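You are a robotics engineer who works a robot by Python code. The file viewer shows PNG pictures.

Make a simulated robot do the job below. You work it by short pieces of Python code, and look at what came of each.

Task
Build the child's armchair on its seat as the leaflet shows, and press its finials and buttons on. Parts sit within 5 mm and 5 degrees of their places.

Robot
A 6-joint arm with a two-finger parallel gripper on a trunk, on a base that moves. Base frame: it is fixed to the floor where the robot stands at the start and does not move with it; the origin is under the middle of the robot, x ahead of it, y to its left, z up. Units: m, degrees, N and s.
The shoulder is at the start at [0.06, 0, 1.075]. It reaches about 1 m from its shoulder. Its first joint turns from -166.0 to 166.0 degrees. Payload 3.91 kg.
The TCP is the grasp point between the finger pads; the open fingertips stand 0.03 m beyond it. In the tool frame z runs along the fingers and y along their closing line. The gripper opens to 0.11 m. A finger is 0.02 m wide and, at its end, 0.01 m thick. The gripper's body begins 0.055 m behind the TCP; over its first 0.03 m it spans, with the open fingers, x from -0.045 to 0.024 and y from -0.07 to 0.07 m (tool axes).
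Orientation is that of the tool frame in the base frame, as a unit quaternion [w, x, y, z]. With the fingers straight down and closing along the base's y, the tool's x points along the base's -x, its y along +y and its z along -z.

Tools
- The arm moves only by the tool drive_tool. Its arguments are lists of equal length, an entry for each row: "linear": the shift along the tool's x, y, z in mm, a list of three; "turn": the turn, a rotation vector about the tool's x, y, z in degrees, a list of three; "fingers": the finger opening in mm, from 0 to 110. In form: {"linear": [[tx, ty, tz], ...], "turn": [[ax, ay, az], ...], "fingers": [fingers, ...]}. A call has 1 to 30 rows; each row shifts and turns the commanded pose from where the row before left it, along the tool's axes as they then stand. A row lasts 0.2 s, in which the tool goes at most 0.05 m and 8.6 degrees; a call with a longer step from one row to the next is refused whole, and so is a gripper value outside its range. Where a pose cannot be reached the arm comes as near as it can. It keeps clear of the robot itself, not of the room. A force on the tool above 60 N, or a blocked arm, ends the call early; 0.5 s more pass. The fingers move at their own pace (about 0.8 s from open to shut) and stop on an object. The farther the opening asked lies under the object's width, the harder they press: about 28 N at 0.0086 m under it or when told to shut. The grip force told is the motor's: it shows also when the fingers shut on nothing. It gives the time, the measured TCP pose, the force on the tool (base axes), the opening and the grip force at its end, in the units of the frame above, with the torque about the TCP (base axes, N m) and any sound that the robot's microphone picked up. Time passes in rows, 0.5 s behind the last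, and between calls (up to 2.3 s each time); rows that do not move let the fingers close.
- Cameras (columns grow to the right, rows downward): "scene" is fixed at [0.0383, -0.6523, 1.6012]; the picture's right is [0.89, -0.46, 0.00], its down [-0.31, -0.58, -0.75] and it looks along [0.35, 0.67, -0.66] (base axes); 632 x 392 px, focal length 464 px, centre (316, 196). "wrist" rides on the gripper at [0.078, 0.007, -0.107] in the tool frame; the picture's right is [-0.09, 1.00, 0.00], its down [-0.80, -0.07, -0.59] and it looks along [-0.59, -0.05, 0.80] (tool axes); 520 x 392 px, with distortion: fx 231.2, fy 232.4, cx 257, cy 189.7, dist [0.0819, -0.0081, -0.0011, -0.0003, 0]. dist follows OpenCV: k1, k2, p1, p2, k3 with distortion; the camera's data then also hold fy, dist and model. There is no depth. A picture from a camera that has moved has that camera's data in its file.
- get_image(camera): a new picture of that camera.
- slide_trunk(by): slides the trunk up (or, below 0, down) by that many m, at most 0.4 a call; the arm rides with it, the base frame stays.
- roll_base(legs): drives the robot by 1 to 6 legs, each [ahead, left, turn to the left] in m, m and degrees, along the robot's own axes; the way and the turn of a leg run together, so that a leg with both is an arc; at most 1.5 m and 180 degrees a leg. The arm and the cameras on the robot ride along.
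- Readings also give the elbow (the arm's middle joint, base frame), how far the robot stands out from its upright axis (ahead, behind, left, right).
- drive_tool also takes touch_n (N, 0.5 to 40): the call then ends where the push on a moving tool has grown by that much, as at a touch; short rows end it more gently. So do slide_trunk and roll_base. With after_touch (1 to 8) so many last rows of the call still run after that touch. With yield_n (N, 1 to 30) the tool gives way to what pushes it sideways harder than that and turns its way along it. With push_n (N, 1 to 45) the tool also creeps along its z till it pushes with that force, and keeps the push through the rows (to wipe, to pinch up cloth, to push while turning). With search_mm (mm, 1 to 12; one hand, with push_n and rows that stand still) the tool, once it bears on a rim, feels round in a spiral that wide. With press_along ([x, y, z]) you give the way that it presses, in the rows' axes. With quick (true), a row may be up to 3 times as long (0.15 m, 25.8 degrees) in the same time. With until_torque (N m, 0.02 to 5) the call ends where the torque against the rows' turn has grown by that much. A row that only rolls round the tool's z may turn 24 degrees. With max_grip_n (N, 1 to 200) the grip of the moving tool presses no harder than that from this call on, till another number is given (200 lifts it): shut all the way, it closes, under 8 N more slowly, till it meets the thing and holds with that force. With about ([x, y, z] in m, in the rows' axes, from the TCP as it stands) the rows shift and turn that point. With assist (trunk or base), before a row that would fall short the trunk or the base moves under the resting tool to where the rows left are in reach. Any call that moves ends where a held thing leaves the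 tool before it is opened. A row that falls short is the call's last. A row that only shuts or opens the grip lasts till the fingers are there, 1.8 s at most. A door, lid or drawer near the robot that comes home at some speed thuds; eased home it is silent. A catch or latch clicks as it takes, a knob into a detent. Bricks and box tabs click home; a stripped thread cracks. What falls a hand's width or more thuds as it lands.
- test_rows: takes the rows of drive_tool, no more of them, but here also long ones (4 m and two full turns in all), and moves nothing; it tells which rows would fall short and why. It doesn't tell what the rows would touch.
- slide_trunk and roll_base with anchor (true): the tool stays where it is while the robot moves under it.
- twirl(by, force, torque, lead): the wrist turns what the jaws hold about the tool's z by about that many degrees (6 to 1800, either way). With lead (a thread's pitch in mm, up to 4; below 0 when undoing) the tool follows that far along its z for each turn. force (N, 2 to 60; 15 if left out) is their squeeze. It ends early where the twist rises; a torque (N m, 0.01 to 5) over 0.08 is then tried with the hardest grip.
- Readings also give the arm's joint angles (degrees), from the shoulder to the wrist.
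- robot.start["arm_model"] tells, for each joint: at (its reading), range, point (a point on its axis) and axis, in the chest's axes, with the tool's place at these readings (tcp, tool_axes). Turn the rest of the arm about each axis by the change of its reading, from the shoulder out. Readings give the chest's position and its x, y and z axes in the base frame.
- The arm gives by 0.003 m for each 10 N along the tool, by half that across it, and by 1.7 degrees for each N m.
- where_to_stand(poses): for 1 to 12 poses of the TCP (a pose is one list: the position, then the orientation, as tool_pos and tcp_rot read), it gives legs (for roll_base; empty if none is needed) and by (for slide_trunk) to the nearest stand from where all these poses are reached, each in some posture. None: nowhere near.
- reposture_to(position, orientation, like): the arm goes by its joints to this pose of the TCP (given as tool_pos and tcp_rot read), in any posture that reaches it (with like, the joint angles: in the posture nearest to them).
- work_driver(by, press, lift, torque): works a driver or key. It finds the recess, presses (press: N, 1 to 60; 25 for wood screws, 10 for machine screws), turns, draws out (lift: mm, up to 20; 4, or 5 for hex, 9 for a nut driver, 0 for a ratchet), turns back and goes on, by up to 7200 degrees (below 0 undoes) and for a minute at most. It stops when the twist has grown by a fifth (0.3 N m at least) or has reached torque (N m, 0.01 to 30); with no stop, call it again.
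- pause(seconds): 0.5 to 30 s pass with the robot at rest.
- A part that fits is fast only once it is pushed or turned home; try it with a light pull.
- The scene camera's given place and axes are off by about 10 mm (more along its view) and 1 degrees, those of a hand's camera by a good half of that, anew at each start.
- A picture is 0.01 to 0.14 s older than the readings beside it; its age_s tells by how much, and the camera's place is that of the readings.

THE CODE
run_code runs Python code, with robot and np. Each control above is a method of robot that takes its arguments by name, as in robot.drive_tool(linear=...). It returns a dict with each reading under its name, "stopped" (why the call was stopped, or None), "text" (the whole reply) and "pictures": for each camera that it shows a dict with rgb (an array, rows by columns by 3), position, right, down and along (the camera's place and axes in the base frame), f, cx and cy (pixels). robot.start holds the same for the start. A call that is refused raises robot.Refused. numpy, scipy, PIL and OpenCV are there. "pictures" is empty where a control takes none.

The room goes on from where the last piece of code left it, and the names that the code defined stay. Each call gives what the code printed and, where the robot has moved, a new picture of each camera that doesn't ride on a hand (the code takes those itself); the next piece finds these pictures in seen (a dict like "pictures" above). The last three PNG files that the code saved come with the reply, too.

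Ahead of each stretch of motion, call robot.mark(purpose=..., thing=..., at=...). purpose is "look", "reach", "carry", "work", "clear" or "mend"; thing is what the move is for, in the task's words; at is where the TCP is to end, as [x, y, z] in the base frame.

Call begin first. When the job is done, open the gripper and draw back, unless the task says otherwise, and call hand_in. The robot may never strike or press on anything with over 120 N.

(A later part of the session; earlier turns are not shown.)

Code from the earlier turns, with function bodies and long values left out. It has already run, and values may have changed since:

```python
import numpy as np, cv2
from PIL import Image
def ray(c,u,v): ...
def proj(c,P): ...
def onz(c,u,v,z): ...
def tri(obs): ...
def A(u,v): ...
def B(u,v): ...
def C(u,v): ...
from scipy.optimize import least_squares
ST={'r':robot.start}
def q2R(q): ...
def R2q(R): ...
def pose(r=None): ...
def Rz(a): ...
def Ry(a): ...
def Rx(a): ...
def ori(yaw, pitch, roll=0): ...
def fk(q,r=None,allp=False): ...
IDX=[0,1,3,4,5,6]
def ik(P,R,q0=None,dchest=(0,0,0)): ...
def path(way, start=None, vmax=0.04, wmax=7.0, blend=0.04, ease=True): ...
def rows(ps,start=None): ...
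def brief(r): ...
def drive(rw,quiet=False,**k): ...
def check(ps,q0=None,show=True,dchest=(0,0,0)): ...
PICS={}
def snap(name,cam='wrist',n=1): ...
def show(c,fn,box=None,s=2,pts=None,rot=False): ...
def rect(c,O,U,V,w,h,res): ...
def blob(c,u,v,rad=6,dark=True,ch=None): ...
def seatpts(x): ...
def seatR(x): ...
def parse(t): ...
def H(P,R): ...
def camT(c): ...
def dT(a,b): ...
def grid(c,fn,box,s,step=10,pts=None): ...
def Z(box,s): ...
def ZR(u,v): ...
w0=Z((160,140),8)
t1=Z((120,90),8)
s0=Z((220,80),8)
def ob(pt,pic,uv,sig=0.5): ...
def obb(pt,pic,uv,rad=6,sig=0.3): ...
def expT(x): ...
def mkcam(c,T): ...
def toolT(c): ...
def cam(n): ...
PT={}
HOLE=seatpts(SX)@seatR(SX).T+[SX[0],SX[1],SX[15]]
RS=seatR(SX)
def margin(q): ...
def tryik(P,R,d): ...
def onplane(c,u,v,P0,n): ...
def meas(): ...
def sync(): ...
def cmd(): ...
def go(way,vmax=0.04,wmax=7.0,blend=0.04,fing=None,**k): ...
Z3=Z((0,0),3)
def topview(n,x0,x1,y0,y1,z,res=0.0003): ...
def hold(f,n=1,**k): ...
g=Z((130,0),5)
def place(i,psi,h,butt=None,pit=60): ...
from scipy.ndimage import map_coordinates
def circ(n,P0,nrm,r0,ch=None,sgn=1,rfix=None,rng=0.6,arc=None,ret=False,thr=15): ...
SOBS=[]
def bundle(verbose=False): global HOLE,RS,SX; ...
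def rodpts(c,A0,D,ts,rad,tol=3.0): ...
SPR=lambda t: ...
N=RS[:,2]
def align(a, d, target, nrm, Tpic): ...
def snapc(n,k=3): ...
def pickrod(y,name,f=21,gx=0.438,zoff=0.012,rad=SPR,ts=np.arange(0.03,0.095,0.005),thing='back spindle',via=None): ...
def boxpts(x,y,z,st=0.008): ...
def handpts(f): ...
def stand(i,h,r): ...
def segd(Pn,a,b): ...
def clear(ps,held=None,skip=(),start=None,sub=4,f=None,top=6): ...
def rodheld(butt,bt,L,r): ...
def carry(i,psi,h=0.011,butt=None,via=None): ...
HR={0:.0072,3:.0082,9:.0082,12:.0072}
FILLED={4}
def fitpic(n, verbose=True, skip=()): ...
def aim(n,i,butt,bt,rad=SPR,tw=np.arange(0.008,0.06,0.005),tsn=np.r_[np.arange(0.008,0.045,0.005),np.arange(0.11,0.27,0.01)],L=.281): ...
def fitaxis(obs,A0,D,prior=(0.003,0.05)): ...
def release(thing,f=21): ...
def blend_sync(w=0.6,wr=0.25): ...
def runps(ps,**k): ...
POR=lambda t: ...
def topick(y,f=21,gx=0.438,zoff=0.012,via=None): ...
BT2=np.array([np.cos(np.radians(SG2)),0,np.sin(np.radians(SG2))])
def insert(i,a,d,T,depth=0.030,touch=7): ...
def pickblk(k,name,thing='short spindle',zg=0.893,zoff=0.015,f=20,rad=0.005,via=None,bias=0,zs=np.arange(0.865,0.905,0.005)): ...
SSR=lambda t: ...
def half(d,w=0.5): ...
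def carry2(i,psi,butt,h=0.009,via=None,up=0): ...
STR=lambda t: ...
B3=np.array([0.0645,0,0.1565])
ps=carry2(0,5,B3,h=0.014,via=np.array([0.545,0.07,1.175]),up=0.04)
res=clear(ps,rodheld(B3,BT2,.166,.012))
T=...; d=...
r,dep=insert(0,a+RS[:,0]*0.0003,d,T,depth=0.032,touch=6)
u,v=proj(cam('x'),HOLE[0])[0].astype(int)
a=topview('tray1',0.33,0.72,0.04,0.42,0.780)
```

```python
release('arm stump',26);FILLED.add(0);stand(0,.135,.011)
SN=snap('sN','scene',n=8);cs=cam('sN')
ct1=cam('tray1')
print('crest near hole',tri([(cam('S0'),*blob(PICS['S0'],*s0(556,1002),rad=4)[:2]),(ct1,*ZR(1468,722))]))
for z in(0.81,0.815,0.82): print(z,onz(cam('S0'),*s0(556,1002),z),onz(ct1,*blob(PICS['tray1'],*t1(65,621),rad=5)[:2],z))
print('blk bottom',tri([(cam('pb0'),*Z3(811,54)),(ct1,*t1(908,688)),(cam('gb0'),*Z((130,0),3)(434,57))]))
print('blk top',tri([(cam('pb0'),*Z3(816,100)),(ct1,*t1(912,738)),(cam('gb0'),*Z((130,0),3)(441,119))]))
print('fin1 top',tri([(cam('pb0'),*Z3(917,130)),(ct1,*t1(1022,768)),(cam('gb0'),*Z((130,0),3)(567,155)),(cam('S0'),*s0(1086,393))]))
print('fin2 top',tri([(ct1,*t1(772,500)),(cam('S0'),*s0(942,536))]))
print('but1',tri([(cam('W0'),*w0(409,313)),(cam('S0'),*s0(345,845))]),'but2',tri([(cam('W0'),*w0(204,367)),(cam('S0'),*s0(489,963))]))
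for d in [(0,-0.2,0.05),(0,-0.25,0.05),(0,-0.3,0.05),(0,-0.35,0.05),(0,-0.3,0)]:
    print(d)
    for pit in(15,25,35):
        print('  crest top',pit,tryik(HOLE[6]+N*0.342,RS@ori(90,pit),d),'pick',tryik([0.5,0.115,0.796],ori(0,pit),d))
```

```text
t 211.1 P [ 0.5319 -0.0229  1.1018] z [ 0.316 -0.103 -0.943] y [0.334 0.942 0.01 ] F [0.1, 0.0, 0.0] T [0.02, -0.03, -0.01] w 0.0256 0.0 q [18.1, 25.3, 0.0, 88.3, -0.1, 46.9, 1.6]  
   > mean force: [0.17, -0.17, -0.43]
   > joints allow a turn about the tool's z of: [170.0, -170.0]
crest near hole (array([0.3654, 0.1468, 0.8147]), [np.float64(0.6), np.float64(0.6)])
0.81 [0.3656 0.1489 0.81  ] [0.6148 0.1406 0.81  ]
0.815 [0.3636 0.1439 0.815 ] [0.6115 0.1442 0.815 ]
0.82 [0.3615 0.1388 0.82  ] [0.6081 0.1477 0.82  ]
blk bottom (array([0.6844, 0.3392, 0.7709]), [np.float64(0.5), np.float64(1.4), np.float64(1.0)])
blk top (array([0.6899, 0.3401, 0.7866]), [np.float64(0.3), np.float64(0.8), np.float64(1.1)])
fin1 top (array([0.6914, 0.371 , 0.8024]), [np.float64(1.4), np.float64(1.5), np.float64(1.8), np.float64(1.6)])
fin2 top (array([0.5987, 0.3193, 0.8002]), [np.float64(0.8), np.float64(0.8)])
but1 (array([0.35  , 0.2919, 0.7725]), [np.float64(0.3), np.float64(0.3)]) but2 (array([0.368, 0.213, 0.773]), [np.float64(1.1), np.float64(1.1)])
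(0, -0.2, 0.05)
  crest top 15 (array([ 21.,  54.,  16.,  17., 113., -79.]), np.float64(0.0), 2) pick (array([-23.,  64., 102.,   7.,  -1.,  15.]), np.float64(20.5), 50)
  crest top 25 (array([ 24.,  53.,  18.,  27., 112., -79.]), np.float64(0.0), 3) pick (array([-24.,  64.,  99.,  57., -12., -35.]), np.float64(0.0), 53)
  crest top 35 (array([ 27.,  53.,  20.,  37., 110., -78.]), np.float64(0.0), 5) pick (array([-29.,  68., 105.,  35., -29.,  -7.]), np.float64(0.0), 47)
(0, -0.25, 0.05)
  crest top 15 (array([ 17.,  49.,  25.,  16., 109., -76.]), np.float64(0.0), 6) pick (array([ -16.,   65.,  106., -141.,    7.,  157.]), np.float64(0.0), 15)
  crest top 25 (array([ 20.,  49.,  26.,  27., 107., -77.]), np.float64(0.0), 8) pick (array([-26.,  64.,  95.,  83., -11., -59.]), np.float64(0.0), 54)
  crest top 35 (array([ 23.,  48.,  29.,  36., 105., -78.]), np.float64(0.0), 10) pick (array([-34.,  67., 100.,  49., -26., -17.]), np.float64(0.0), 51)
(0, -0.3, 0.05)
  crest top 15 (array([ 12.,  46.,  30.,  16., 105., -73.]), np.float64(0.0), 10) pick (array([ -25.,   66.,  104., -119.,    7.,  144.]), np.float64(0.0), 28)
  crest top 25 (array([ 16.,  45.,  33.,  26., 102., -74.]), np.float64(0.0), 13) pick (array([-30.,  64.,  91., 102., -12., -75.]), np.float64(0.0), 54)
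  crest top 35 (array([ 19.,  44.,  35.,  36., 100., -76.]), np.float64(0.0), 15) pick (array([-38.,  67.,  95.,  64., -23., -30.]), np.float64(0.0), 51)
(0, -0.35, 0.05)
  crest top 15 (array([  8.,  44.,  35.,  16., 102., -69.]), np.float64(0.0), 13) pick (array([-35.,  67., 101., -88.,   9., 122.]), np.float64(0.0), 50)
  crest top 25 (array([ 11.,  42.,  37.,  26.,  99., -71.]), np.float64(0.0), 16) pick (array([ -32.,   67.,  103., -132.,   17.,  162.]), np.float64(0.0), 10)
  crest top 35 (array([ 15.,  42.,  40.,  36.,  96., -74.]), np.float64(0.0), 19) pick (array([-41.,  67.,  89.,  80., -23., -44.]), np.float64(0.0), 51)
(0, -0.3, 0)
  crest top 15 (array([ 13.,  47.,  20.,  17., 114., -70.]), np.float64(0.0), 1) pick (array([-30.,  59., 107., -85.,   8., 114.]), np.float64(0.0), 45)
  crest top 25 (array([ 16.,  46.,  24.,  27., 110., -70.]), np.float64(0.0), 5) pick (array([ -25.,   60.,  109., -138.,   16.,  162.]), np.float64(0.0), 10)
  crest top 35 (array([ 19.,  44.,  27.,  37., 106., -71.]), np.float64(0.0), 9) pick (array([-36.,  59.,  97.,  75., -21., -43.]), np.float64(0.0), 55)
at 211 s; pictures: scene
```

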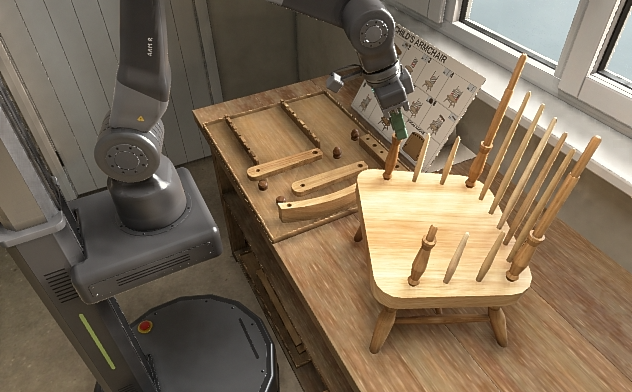

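```python
def tryik2(P,R,d):
    b=-np.degrees(np.arctan2(P[1]-0.2-d[1],P[0]-d[0]));best=None
    for q4 in(0,-60,60):
        q,e=ik(np.array(P),R,[b,50,0,60,q4,50,-q4],np.array(d))
        sc=e+(0 if q[5]>0 else 5)
        if best is None or sc<best[0]-1e-3: best=(sc,q[IDX].round(0),round(float(e),1))
    return best[1:]
for d in [(0,-0.3,0.05),(0,-0.35,0.05)]:
    print(d)
    for pit in(0,10,20,25):
        print(' pitch',pit)
        print('  crest',tryik2(HOLE[6]+N*0.342,RS@ori(90,pit),d),tryik2([0.49,0.12,0.796],ori(0,pit),d))
        print('  arm picks',tryik2([0.55,0.2305,0.796],ori(0,pit),d),tryik2([0.466,0.347,0.796],ori(0,pit),d))
        for i,j,psi in((3,0,-4.8),(9,12,4.8)):
            Pm=HOLE[i]+(HOLE[j]-HOLE[i])*0.4;print('  arm place',i,tryik2(Pm+N*0.345,RS@ori(psi,pit),d),tryik2(Pm+N*0.14,RS@ori(psi,pit),d))
```

```text
(0, -0.3, 0.05)
 pitch 0
  crest (array([  8.,  48.,  28.,   2., 109., -73.]), 0.0) (array([-35.,  66.,  89.,  -0.,  25.,  35.]), 0.0)
  arm picks (array([-41.,  72.,  68.,  -0.,  40.,  41.]), 0.0) (array([-54.,  73.,  65.,  -0.,  42.,  54.]), 0.0)
  arm place 3 (array([ -7.,  40.,  40.,   3., 105.,  37.]), 0.0) (array([-8., 44., 66.,  3., 74., 36.]), 0.0)
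  arm place 9 (array([ 18.,  31.,  54.,   1., 100.,   2.]), 0.0) (array([18., 38., 79.,  1., 69.,  2.]), 0.0)
 pitch 10
  crest (array([ 11.,  47.,  29.,  12., 107., -73.]), 0.0) (array([-34.,  65., 103., -59.,   7.,  92.]), 0.0)
  arm picks (array([-43.,  70.,  76., -15.,  27.,  56.]), 0.0) (array([-57.,  72.,  73., -16.,  31.,  70.]), 0.0)
  arm place 3 (array([-9., 35., 49., -3., 93., 38.]), 0.0) (array([-10.,  41.,  74.,  -4.,  63.,  41.]), 0.0)
  arm place 9 (array([18., 26., 61.,  0., 88.,  2.]), 0.0) (array([18., 34., 85.,  0., 57.,  2.]), 0.0)
 pitch 20
  crest (array([ 14.,  46.,  31.,  21., 104., -74.]), 0.0) (array([ -25.,   66.,  106., -139.,   13.,  163.]), 0.0)
  arm picks (array([-42.,  70.,  87., -61.,  15., 100.]), 0.0) (array([-58.,  72.,  81., -47.,  24., 100.]), 0.0)
  arm place 3 (array([-11.,  31.,  57., -10.,  81.,  41.]), 0.0) (array([-12.,  38.,  81., -13.,  51.,  49.]), 0.0)
  arm place 9 (array([18., 22., 69., -0., 75.,  2.]), 0.0) (array([18., 30., 92., -0., 43.,  2.]), 0.0)
 pitch 25
  crest (array([ 16.,  45.,  33.,  26., 102., -74.]), 0.0) (array([ -25.,   67.,  107., -146.,   19.,  171.]), 0.0)
  arm picks (array([-39.,  70.,  90., -92.,  16., 129.]), 0.0) (array([-58.,  72.,  84., -66.,  23., 118.]), 0.0)
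  arm place 3 (array([-12.,  29.,  61., -14.,  75.,  43.]), 0.0) (array([-13.,  37.,  85., -19.,  45.,  55.]), 0.0)
  arm place 9 (array([18., 20., 72., -0., 69.,  2.]), 0.0) (array([18., 29., 95., -1., 36.,  3.]), 0.0)
(0, -0.35, 0.05)
 pitch 0
  crest (array([  3.,  47.,  31.,   2., 108., -68.]), 0.0) (array([-40.,  67.,  85.,  -0.,  28.,  40.]), 0.0)
  arm picks (array([-44.,  74.,  61.,  -0.,  45.,  44.]), 0.0) (array([-57.,  76.,  56.,  -0.,  48.,  57.]), 0.0)
  arm place 3 (array([-11.,  40.,  40.,   3., 105.,  42.]), 0.0) (array([-13.,  45.,  65.,   4.,  74.,  41.]), 0.0)
  arm place 9 (array([13., 29., 58.,  1., 99.,  7.]), 0.0) (array([13., 36., 82.,  1., 68.,  7.]), 0.0)
 pitch 10
  crest (array([  6.,  45.,  33.,  12., 104., -69.]), 0.0) (array([-41.,  66.,  95., -31.,  13.,  71.]), 0.0)
  arm picks (array([-46.,  72.,  70., -14.,  32.,  58.]), 0.0) (array([-59.,  75.,  63., -14.,  38.,  70.]), 0.0)
  arm place 3 (array([-14.,  36.,  48.,  -3.,  93.,  43.]), 0.0) (array([-15.,  42.,  73.,  -4.,  63.,  46.]), 0.0)
  arm place 9 (array([12., 24., 65., -0., 87.,  7.]), 0.0) (array([12., 32., 89., -0., 55.,  8.]), 0.0)
 pitch 20
  crest (array([ 10.,  43.,  36.,  21., 100., -70.]), 0.0) (array([ -33.,   67.,  103., -120.,   13.,  152.]), 0.0)
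  arm picks (array([-47.,  72.,  79., -45.,  21.,  88.]), 0.0) (array([-61.,  74.,  71., -37.,  30.,  92.]), 0.0)
  arm place 3 (array([-16.,  32.,  56., -11.,  82.,  46.]), 0.0) (array([-17.,  39.,  80., -14.,  52.,  54.]), 0.0)
  arm place 9 (array([12., 19., 72., -2., 74.,  8.]), 0.0) (array([11., 28., 96., -3., 42., 10.]), 0.0)
 pitch 25
  crest (array([ 11.,  42.,  37.,  26.,  99., -71.]), 0.0) (array([ -33.,   67.,  103., -132.,   18.,  163.]), 0.0)
  arm picks (array([-46.,  72.,  83., -71.,  19., 112.]), 0.0) (array([-61.,  75.,  74., -51.,  29., 106.]), 0.0)
  arm place 3 (array([-17.,  30.,  60., -15.,  77.,  48.]), 0.0) (array([-19.,  38.,  84., -20.,  47.,  60.]), 0.0)
  arm place 9 (array([12., 17., 76., -3., 68.,  9.]), 0.0) (array([11., 27., 99., -4., 35., 12.]), 0.0)
at 211 s; pictures: none, as the robot has not moved
```

```python
P,R=cmd();robot.mark(purpose='clear',thing='arm stump',at=(P+[0,0,0.048]).tolist())
print(ST['r']['trunk travel left (down, up)'])
r=robot.slide_trunk(by=min(0.048,ST['r']['trunk travel left (down, up)'][1]));ST['r']=r;brief(r);ST['cmd']=H(meas()[:3,3],R);blend_sync()
P,R=cmd();Pv=np.array([0.52,0.23,0.95]);Rv=ori(0,8)
way=[(P+[-0.012,0.03,0.02],R,30),(np.array([0.51,0.15,1.10]),ori(-8,12),52),(Pv,Rv,52)]
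ps=path(way,start=cmd(),blend=0.04);clear(ps);print(check(ps,show=False)[:,3:5].T.round())
robot.mark(purpose='reach',thing='arm rest',at=[0.56,0.23,0.796])
r=runps(ps);blend_sync();c=snapc('ta1',4);show(c,'a.png',(0,0,520,240),3,pts=[PT[k] for k in('a1f','a1b','a2f','a2b')]+[[.3654,.1468,.8147],[.6115,.1442,.815]])
```

```text
[-0.49, 0.05]
t 212.2 P [ 0.5313 -0.0234  1.1501] z [ 0.316 -0.103 -0.943] y [0.334 0.942 0.01 ] F [0.3, -0.4, -0.2] T [0.04, 0.0, -0.02] w 0.0256 0.0 q [18.0, 25.4, 0.0, 88.3, -0.1, 46.9, 1.7]  
clear: finger-h0 21@0, finger-h1 74@0, body-h0 100@4, finger-seat 117@7, body-seat 121@9, finger-h2 122@0
[[-1. -2. -3. -3. -3. -4. -4. -4. -4. -4. -4.]
 [48. 48. 47. 46. 46. 44. 40. 36. 33. 29. 28.]]
t 214.9 P [0.52   0.2306 0.9504] z [ 0.142 -0.    -0.99 ] y [0.002 1.    0.   ] F [0.8, -0.4, -0.2] T [-0.04, -0.03, 0.04] w 0.0517 0.1 q [-12.8, 42.7, 0.0, 101.9, -3.8, 27.5, 16.0]  
   > joints allow a turn about the tool's z of: [150.0, -190.0]
   meas-target [-0.62  1.02  0.35] [ 0.   -0.06 -0.07]
at 215 s; pictures: scene, a.png
```

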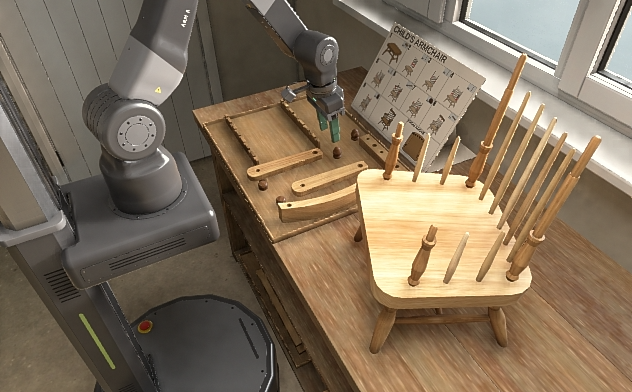

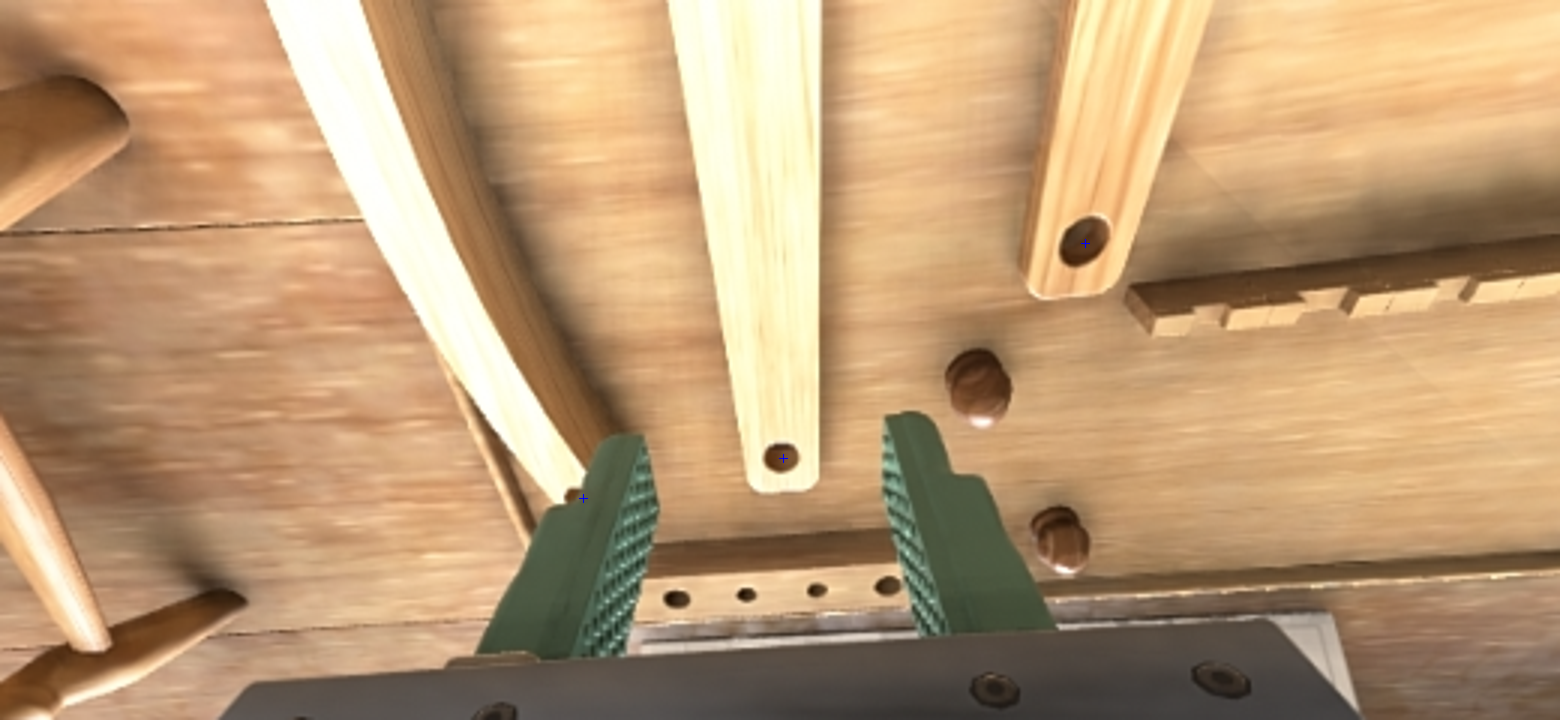

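```python
snap('sC','scene',n=10)
robot.mark(purpose='reach',thing='arm rest',at=[0.52,0.23,0.95])
r=robot.roll_base(legs=[[0,-0.31,0]],anchor=True);ST['r']=r;print(r['text']);print(dT(meas(),ST['cmd']));sync()
c=snapc('ta2',4)
show(cam('sC'),'a.png',(360,40,620,300),5,pts=[HOLE[i]+N*h for i,h in [(0,.138),(1,.116),(2,.116),(3,.299),(4,.253),(5,.253),(6,.253),(7,.253),(8,.253),(9,.299),(10,.116),(11,.116),(12,.138)]])
```

```text
clock: 221.6
tool_pos: [0.5208, 0.2286, 0.9502]
tcp_rot: [0.071, 0.001, 0.998, -0.001]
ft_force: [0.0, 1.2, -0.2]
wrist_torque: [-0.02, 0.03, 0.0]
width: 0.0517
finger_force: 0.2
joint angles: [-45.1, 52.0, 0.0, 80.6, -8.6, 41.9, 51.2]
elbow: [0.2771, 0.1066, 1.4277]
trunk travel left (down, up): [-0.538, 0.002]
robot x, y, heading: [-0.0011, -0.115, -0.1]
stands out: [0.557, 0.28, 0.443, 0.28]
chest position: [0.0013, -0.1109, 1.1233]
chest axes: [[1.0, -0.0022, -0.001], [0.0022, 1.0, -0.0011], [0.001, 0.0011, 1.0]]
(array([ 1.11, -1.51, -0.41]), array([-0.07, -0.04, -0.06]))
at 222 s; pictures: scene, a.png
```

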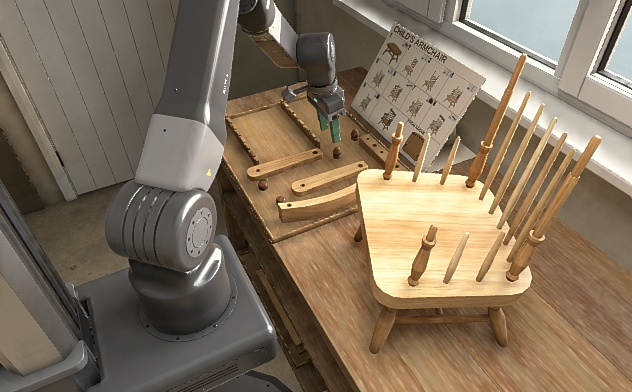

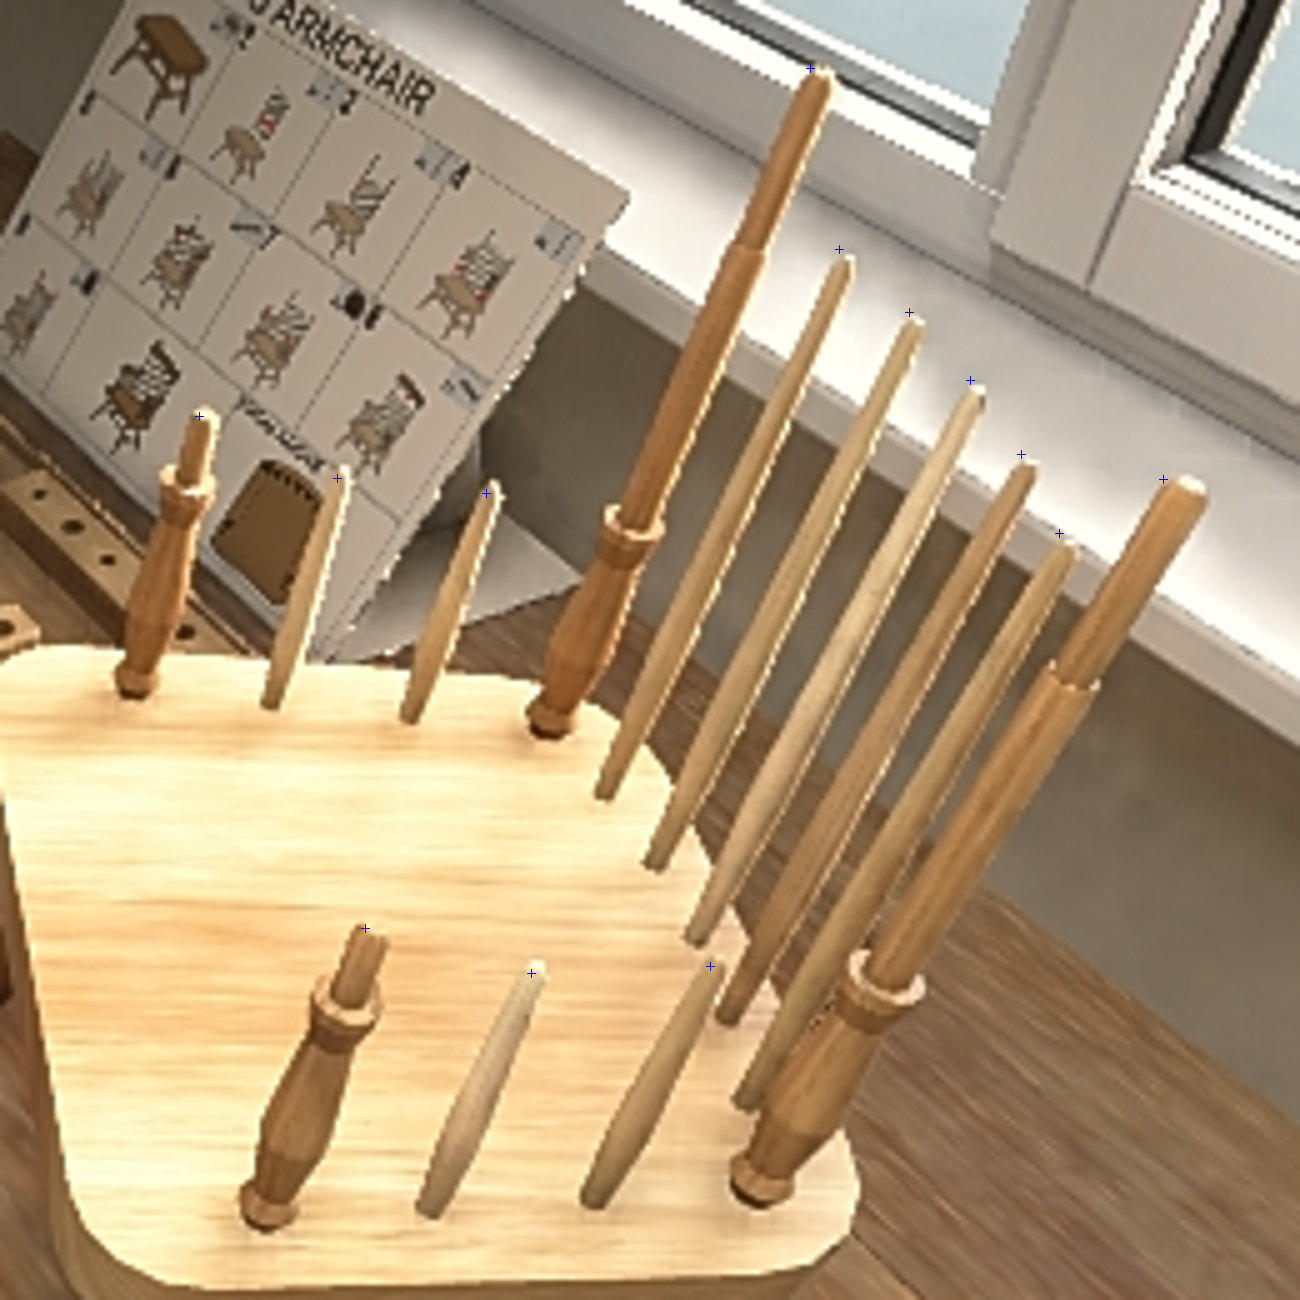

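```python
print(PT['s34b'],PT['s34t'],PT['s23b'])
X_=np.array([1.,0,0]);Y_=np.array([0,1.,0]);Z_=np.array([0,0,1.])
print(onplane(cam('g1'),*g(751,383),PT['s34b'],X_),onplane(cam('pg1'),*Z3(822,162),PT['s34b'],X_))
for n in('ta1','ta2'):
    for k,r0 in(('a2b',.008),('a1b',.008)): print(n,k,circ(n,PT[k],Z_,r0))
c=cam('ta1')
for q in[(668,0),(745,480),(822,0),(819,480)]: print(onz(c,*Z3(*q),0.7828))
print('arm1 side',onz(c,*Z3(1076,0),0.783),onz(c,*Z3(1028,285),0.783),onz(c,*Z3(1212,0),0.783),onz(c,*Z3(1120,280),0.783))
yy=onz(c,*Z3(1076,0),0.783);print(onplane(c,*Z3(1063,0),yy,Y_))
yy=onz(cam('pg1'),*Z3(312,670),0.783)
print(yy,onplane(cam('pg1'),*Z3(368,670),yy,Y_),onz(cam('pg1'),*Z3(327,670),0.783),onplane(cam('pg1'),*Z3(368,670),onz(cam('pg1'),*Z3(327,670),0.783),Y_))
show(cam('pg1'),'a.png',(10,0,160,240),5)
```

```text
[0.3749 0.5357 0.7913] [0.3709 0.5353 0.7981] [0.3769 0.4958 0.7959]
[0.3749 0.5366 0.7602] [0.3749 0.5358 0.7584]
ta1 a2b (array([0.6211, 0.2292, 0.7828]), np.float64(0.008208837098236919), 60, np.float64(0.16832122027982382))
ta1 a1b (array([0.5378, 0.3455, 0.7835]), np.float64(0.008438825037190291), 60, np.float64(0.08964768655093762))
ta2 a2b (array([0.6223, 0.2298, 0.7828]), np.float64(0.008287776978442126), 60, np.float64(0.12664497296103855))
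ta2 a1b (array([0.5391, 0.3461, 0.7835]), np.float64(0.008397536833648132), 60, np.float64(0.09751508460094892))
[0.4595 0.2082 0.7828]
[0.6324 0.2111 0.7828]
[0.4631 0.253  0.7828]
[0.6357 0.2466 0.7828]
arm1 side [0.4707 0.3266 0.783 ] [0.5515 0.3289 0.783 ] [0.4754 0.3655 0.783 ] [0.5535 0.3627 0.783 ]
[0.472  0.3266 0.7712]
[0.523  0.3614 0.783 ] [0.5302 0.3614 0.7565] [0.5233 0.3661 0.783 ] [0.5287 0.3661 0.7636]
at 222 s; pictures: a.png
```

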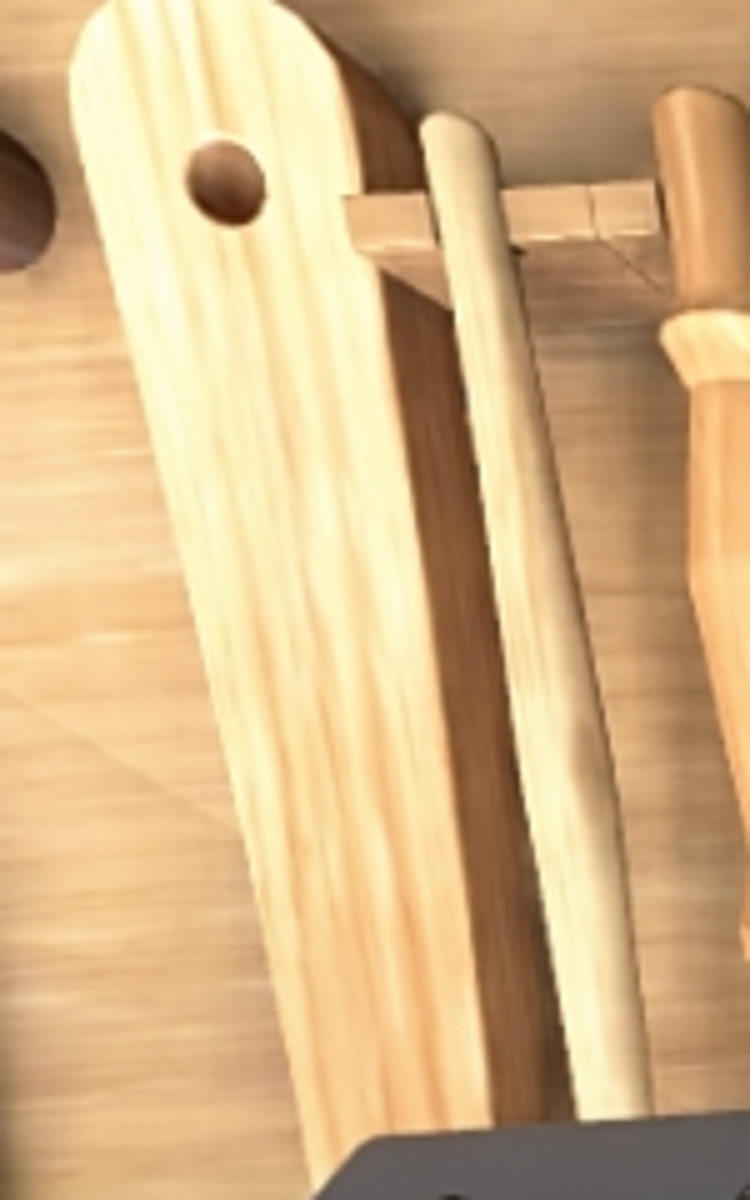

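```python
RA=ori(-0.5,20);Pg=np.array([0.5597,0.2301,0.7975])
robot.mark(purpose='reach',thing='arm rest',at=Pg.tolist())
ps=path([(Pg-0.06*RA[:,2],RA,52),(Pg,RA,52)],start=cmd(),vmax=0.028,blend=0.02);print(check(ps,show=False).round())
r=runps(ps);assert np.linalg.norm(r['ft_force'])<4
blend_sync();c=snapc('ga0',4);print(circ('ga0',[0.6217,0.2295,0.7828],Z_,0.0083))
show(c,'a.png',(100,0,420,240),4,pts=[[0.6217,0.2295,0.7828]])
```

```text
[[-46.  53.  82. -11.  39.  54.   0.]
 [-46.  56.  84. -18.  33.  60.   0.]
 [-46.  59.  86. -27.  27.  69.   0.]
 [-45.  62.  87. -39.  22.  81.   0.]
 [-44.  65.  87. -48.  19.  89.   0.]
 [-44.  69.  85. -50.  18.  91.   0.]
 [-43.  70.  84. -52.  18.  92.   0.]]
t 223.6 P [0.5584 0.2309 0.7968] z [ 0.339 -0.006 -0.941] y [ 0.013  1.    -0.002] F [-0.1, -0.5, 0.3] T [-0.02, 0.0, -0.03] w 0.0517 0.1 q [-43.1, 70.3, 0.0, 83.7, -51.2, 17.6, 91.7] STOP stopped in row 7: the force on the tool passed its limit at 92 N (the readings are from after the stop); the commanded pose is now the measured one
   > joints allow a turn about the tool's z of: [80.0, -260.0]
   > stops so far: 1, the hardest at 92 N
   > stopped in row 7: the force on the tool passed its limit at 92 N (the readings are from after the stop); the commanded pose is now the measured one
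   meas-target [-1.01  0.8  -0.11] [-0.14  0.19 -0.16]
(array([0.6226, 0.2301, 0.7828]), np.float64(0.008227357956401608), 60, np.float64(0.13390393918061122))
at 224 s; hardest force stop 92 N; pictures: scene, a.png
```

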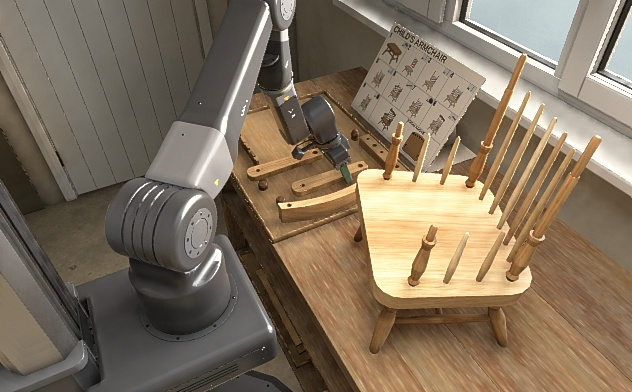

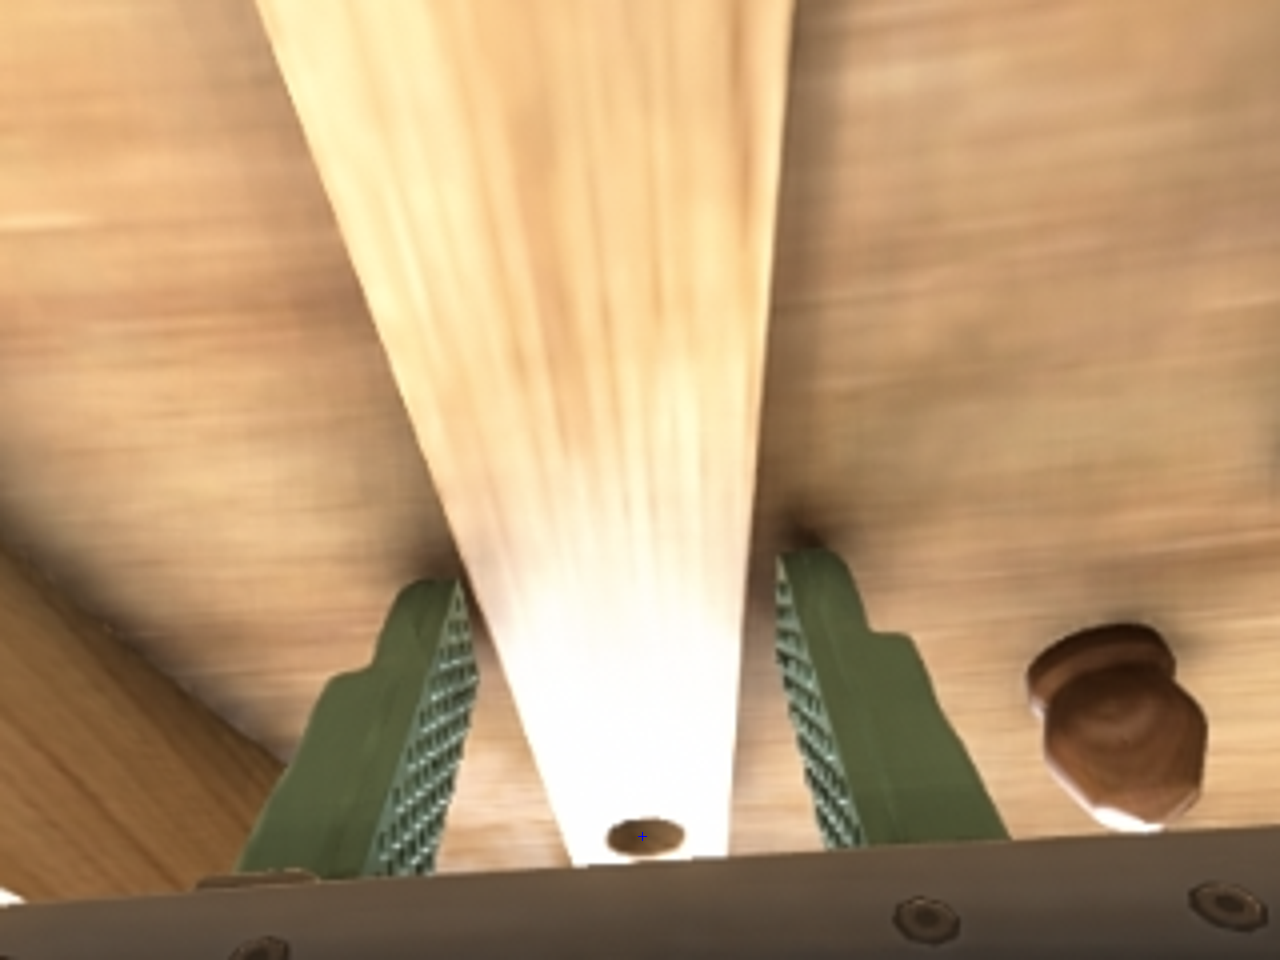

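```python
P,R=cmd();robot.mark(purpose='reach',thing='arm rest',at=(P+[0,0,0.002]).tolist())
r=runps([(P+[0.0,0,0.002],R,52)]);r=hold(0)
blend_sync();c=snapc('ga1',4)
def edgepts(c,A0,D,ts,side,rng=0.004,dark=None):
    # offsets along 'side' of the strongest edge near the line A0+D*t
    g=c['rgb'].astype(float);out=[]
    for t in ts:
        ss=np.linspace(-rng,rng,81);Pp=A0+D*t+ss[:,None]*side;uv=proj(c,Pp)
        if uv[:,1].min()<0.5: continue
        pr=np.array([map_coordinates(g[...,k],uv.T[::-1],order=1,mode='nearest') for k in range(3)])
        gr=np.linalg.norm(pr[:,4:]-pr[:,:-4],axis=0);k=np.argmax(gr);wv=np.clip(gr-0.6*gr[k],0,None)*(abs(np.arange(len(gr))-k)<8)
        out.append((t,wv@ss[2:-2]/wv.sum(),gr[k]))
    return np.array(out)
def armpose(n,hb,D,nz):
    # arm's back hole and direction (front to back) from its top face in picture n
    c=cam(n);hb,rr,np_,e=circ(c,hb,nz,0.0083);S=np.cross(nz,D);ts=np.arange(-0.135,-0.004,0.006);L=[]
    for sg in(1,-1):
        Dd=D-sg*S*0.027;o=edgepts(c,hb+sg*S*0.018,Dd,ts,S);y=sg*(0.018-0.027*o[:,0])+o[:,1]
        s=least_squares(lambda x:(x[0]+x[1]*o[:,0]-y)*1e3,[sg*.018,-sg*.027],loss='cauchy',f_scale=0.15);L.append(s.x);print('  edge',s.x,np.median(abs(s.fun)).round(2),len(o))
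    sl=(L[0][1]+L[1][1])/2;print('  hole',hb,round(rr*1000,2),np_,'centre off',round((L[0][0]+L[1][0])/2*1000,2),'yaw',np.degrees(sl).round(2))
    D2=D+S*sl;return hb,D2/np.linalg.norm(D2)
hb,D=armpose('ga1',np.array([0.6224,0.23,0.7828]),X_,Z_)
P,R=cmd();AH=R.T@(hb-P);AD=R.T@D;AN=R.T@Z_;print(AH,AD,AN)
show(c,'a.png',(100,0,420,240),3,pts=[hb,hb-D*.05,hb-D*.1])
```

```text
t 224.7 P [0.5591 0.2285 0.8004] z [ 0.339 -0.008 -0.941] y [ 0.013  1.    -0.004] F [-0.3, -0.6, 0.6] T [-0.02, 0.0, -0.03] w 0.0517 0.1 q [-43.0, 70.1, 0.0, 83.8, -51.0, 17.7, 91.4]  
   > joints allow a turn about the tool's z of: [80.0, -260.0]
   > stops so far: 1, the hardest at 92 N
   meas-target [-0.49 -1.8   0.76] [-0.16  0.14 -0.1 ]
t 226.0 P [0.5592 0.2287 0.8005] z [ 0.339 -0.006 -0.941] y [ 0.011  1.    -0.002] F [0.3, -0.1, -0.1] T [0.01, 0.06, 0.03] w 0.0384 28.1 q [-43.1, 70.1, 0.0, 83.6, -50.0, 18.0, 90.4]  
   > mean force: [-0.01, -0.03, 0.13]
   > joints allow a turn about the tool's z of: [80.0, -260.0]
   > stops so far: 1, the hardest at 92 N
  edge [ 0.0173 -0.0401] 0.09 22
  edge [-0.0171  0.0207] 0.09 22
  hole [0.6231 0.2294 0.7828] 8.33 60 centre off 0.09 yaw -0.56
[-0.0547 -0.0003  0.0376] [-0.9402  0.0002  0.3406] [-0.3406 -0.0014 -0.9402]
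at 226 s; pictures: scene, a.png
```

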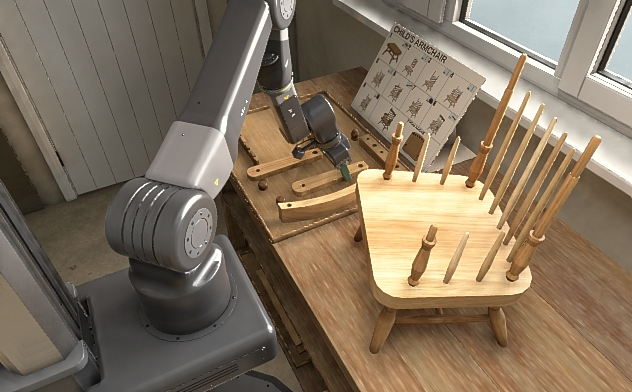

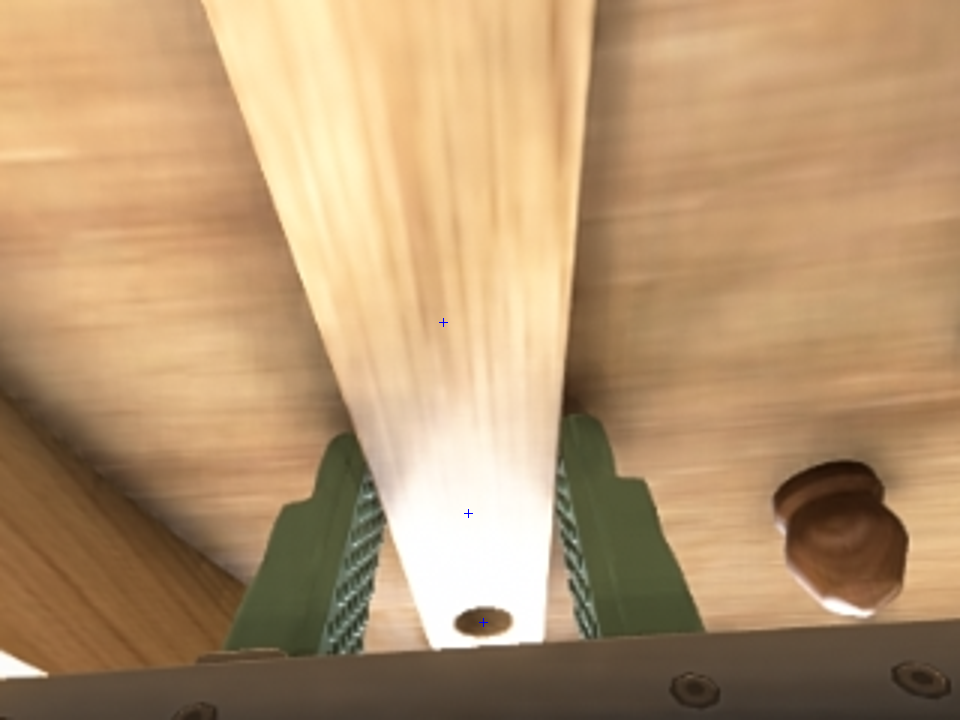

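```python
def frame(d,n):
    n=n/np.linalg.norm(n);d=d-n*(d@n);d=d/np.linalg.norm(d);return np.array([d,np.cross(n,d),n]).T
def armtool(X,D,nn=None):
    R=frame(D,N if nn is None else nn)@frame(AD,AN).T;return X-R@AH,R
def armheld():
    F=frame(AD,AN);pts=[AH+F@[x,y,z] for x in np.arange(-0.2,0.0181,0.0109) for y in(-.02,0,.02) for z in(0,-.02)]
    return np.c_[np.array(pts),np.zeros(len(pts))]
AH=AH+0.001*AN-0.0015*AD
DL=HOLE[3]-HOLE[0];DL/=np.linalg.norm(DL);DR=HOLE[9]-HOLE[12];DR/=np.linalg.norm(DR)
for i in(3,9): stand(i,.292,.008)
Pt,Rt=armtool(HOLE[3]+N*0.335,DL);Pw=Pt+RS@[-0.045,0.085,0.0]
P,R=cmd()
ps=path([(P+[0,0,0.07],R,0),(np.array([0.585,0.15,1.12]),ori(-15,16),0),(Pw,Rt,0)],start=cmd(),blend=0.04,vmax=0.04)
clear(ps,armheld(),f=39);print(check(ps,show=False).round().T)
robot.mark(purpose='carry',thing='arm rest',at=armtool(HOLE[3]+N*0.126,DL)[0].tolist())
r=runps(ps);blend_sync();c=snapc('al1',4);snap('al1s','scene',n=6)
TOPH={0:.138,1:.119,2:.119,3:.299,4:.251,5:.251,6:.251,7:.251,8:.251,9:.299,10:.119,11:.119,12:.138}
P,R=cmd();pts=[HOLE[i]+N*h*k for i,h in TOPH.items() for k in(0,1)]+[P+R@AH,P+R@(AH-AD*0.179)]
show(c,'a.png',(0,0,520,240),3,pts=pts);show(cam('al1s'),'b.png',(340,0,560,200),5,pts=pts)
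```

```text
clear: held-tray 9@0, finger-tray 13@0, held-h3 69@15, body-tray 88@0, cam-tray 101@0, body-seat 112@4
[[-44. -44. -44. -43. -42. -41. -40. -39. -37. -35. -33. -30. -28. -25. -22. -21.]
 [ 68.  63.  59.  55.  51.  47.  44.  41.  38.  36.  35.  34.  33.  33.  34.  34.]
 [ 84.  85.  85.  84.  84.  83.  81.  79.  77.  74.  71.  68.  64.  59.  54.  51.]
 [-47. -39. -33. -28. -24. -21. -19. -17. -15. -14. -14. -13. -12. -12. -11. -11.]
 [ 19.  22.  26.  30.  35.  40.  45.  50.  56.  60.  65.  69.  74.  78.  83.  86.]
 [ 87.  80.  74.  70.  67.  64.  62.  61.  60.  58.  57.  55.  54.  52.  51.  50.]
 [  0.   0.   0.   0.   0.   0.   0.   0.   0.   0.   0.   0.   0.   0.   0.   0.]]
t 229.7 P [0.651  0.0036 1.3005] z [ 0.207 -0.133 -0.969] y [ 0.498  0.867 -0.013] F [-0.2, -0.4, -0.9] T [-0.04, -0.07, -0.01] w 0.0384 27.7 q [-21.0, 34.0, 0.0, 51.4, -11.4, 85.9, 50.4]  
   > joints allow a turn about the tool's z of: [120.0, -220.0]
   > stops so far: 1, the hardest at 92 N
   meas-target [-1.57  0.22  0.26] [-0.2   0.   -0.26]
at 230 s; pictures: scene, a.png, b.png
```

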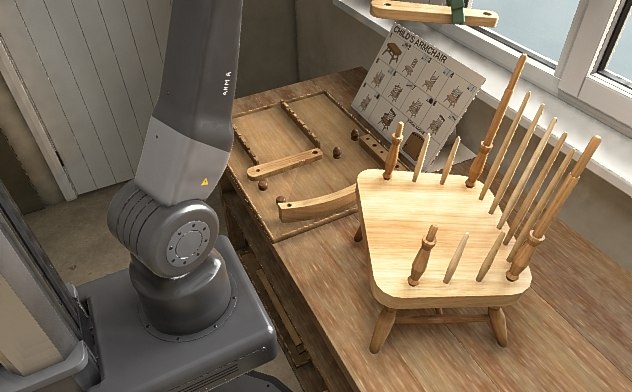

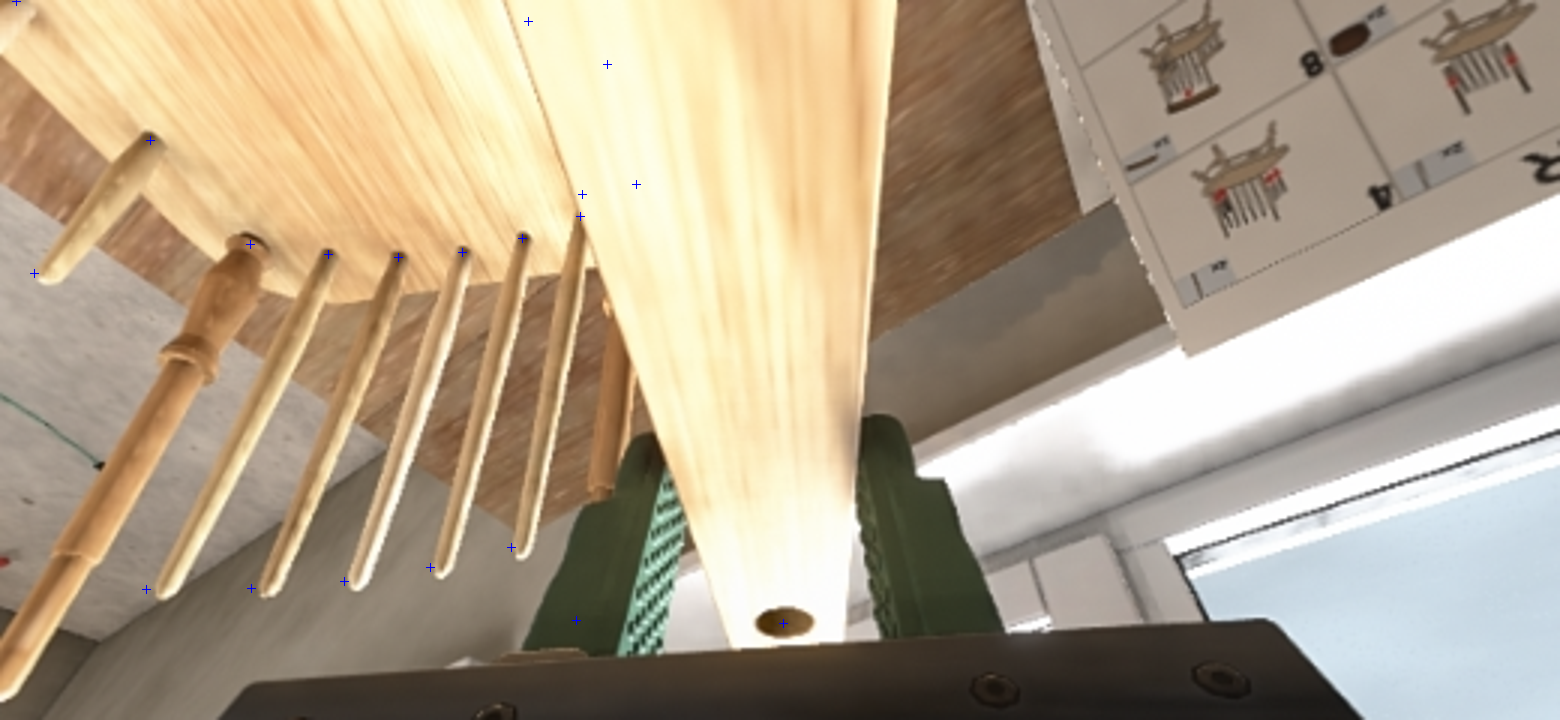

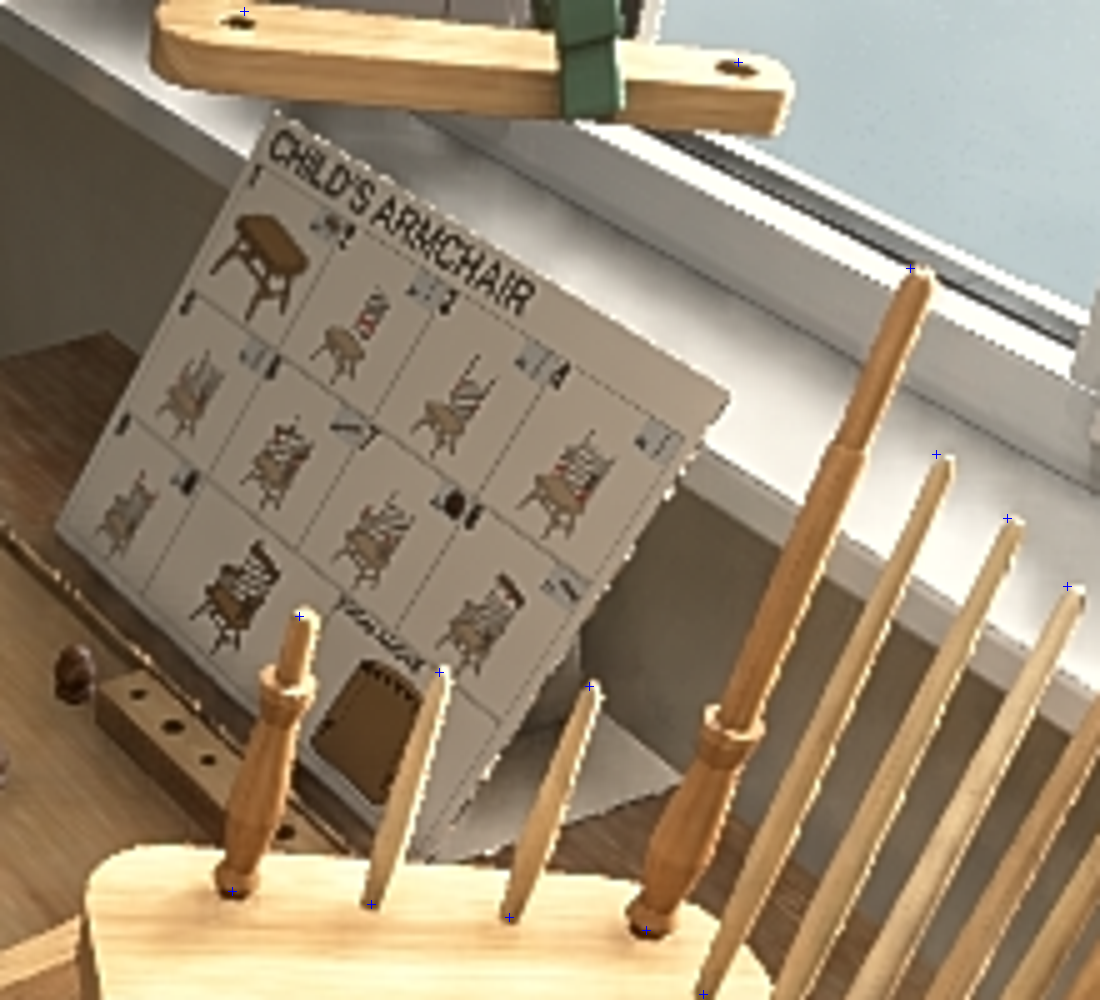

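```python
SOBS=[s_ for s_ in SOBS if s_[1]=='h2']
for n,hs in [('h3',(3,5,6)),('i5b',(5,6)),('i6',(6,)),('i7',(7,8)),('i8',(8,)),('i9',(9,)),('i3',(3,)),('i10',(10,)),('i11',(11,2)),('i2',(2,)),('i1',(1,)),('i0',(0,)),('i9b',(10,))]:
    for i in hs:
        try: o=circ(n,HOLE[i],N,{3:.0078,9:.0078,0:.0068}.get(i,.0049),rng=0.75)
        except Exception as e: print(n,i,'fail');continue
        if o[3]<0.2: SOBS.append((i,n,*proj(cam(n),o[0])[0],0.5))
        else: print('skip',n,i,o)
show(cam('al1'),'a.png',(0,60,230,240),7);show(cam('sC'),'b.png',(500,45,610,190),9)
```

```text
at 230 s; pictures: a.png, b.png
```

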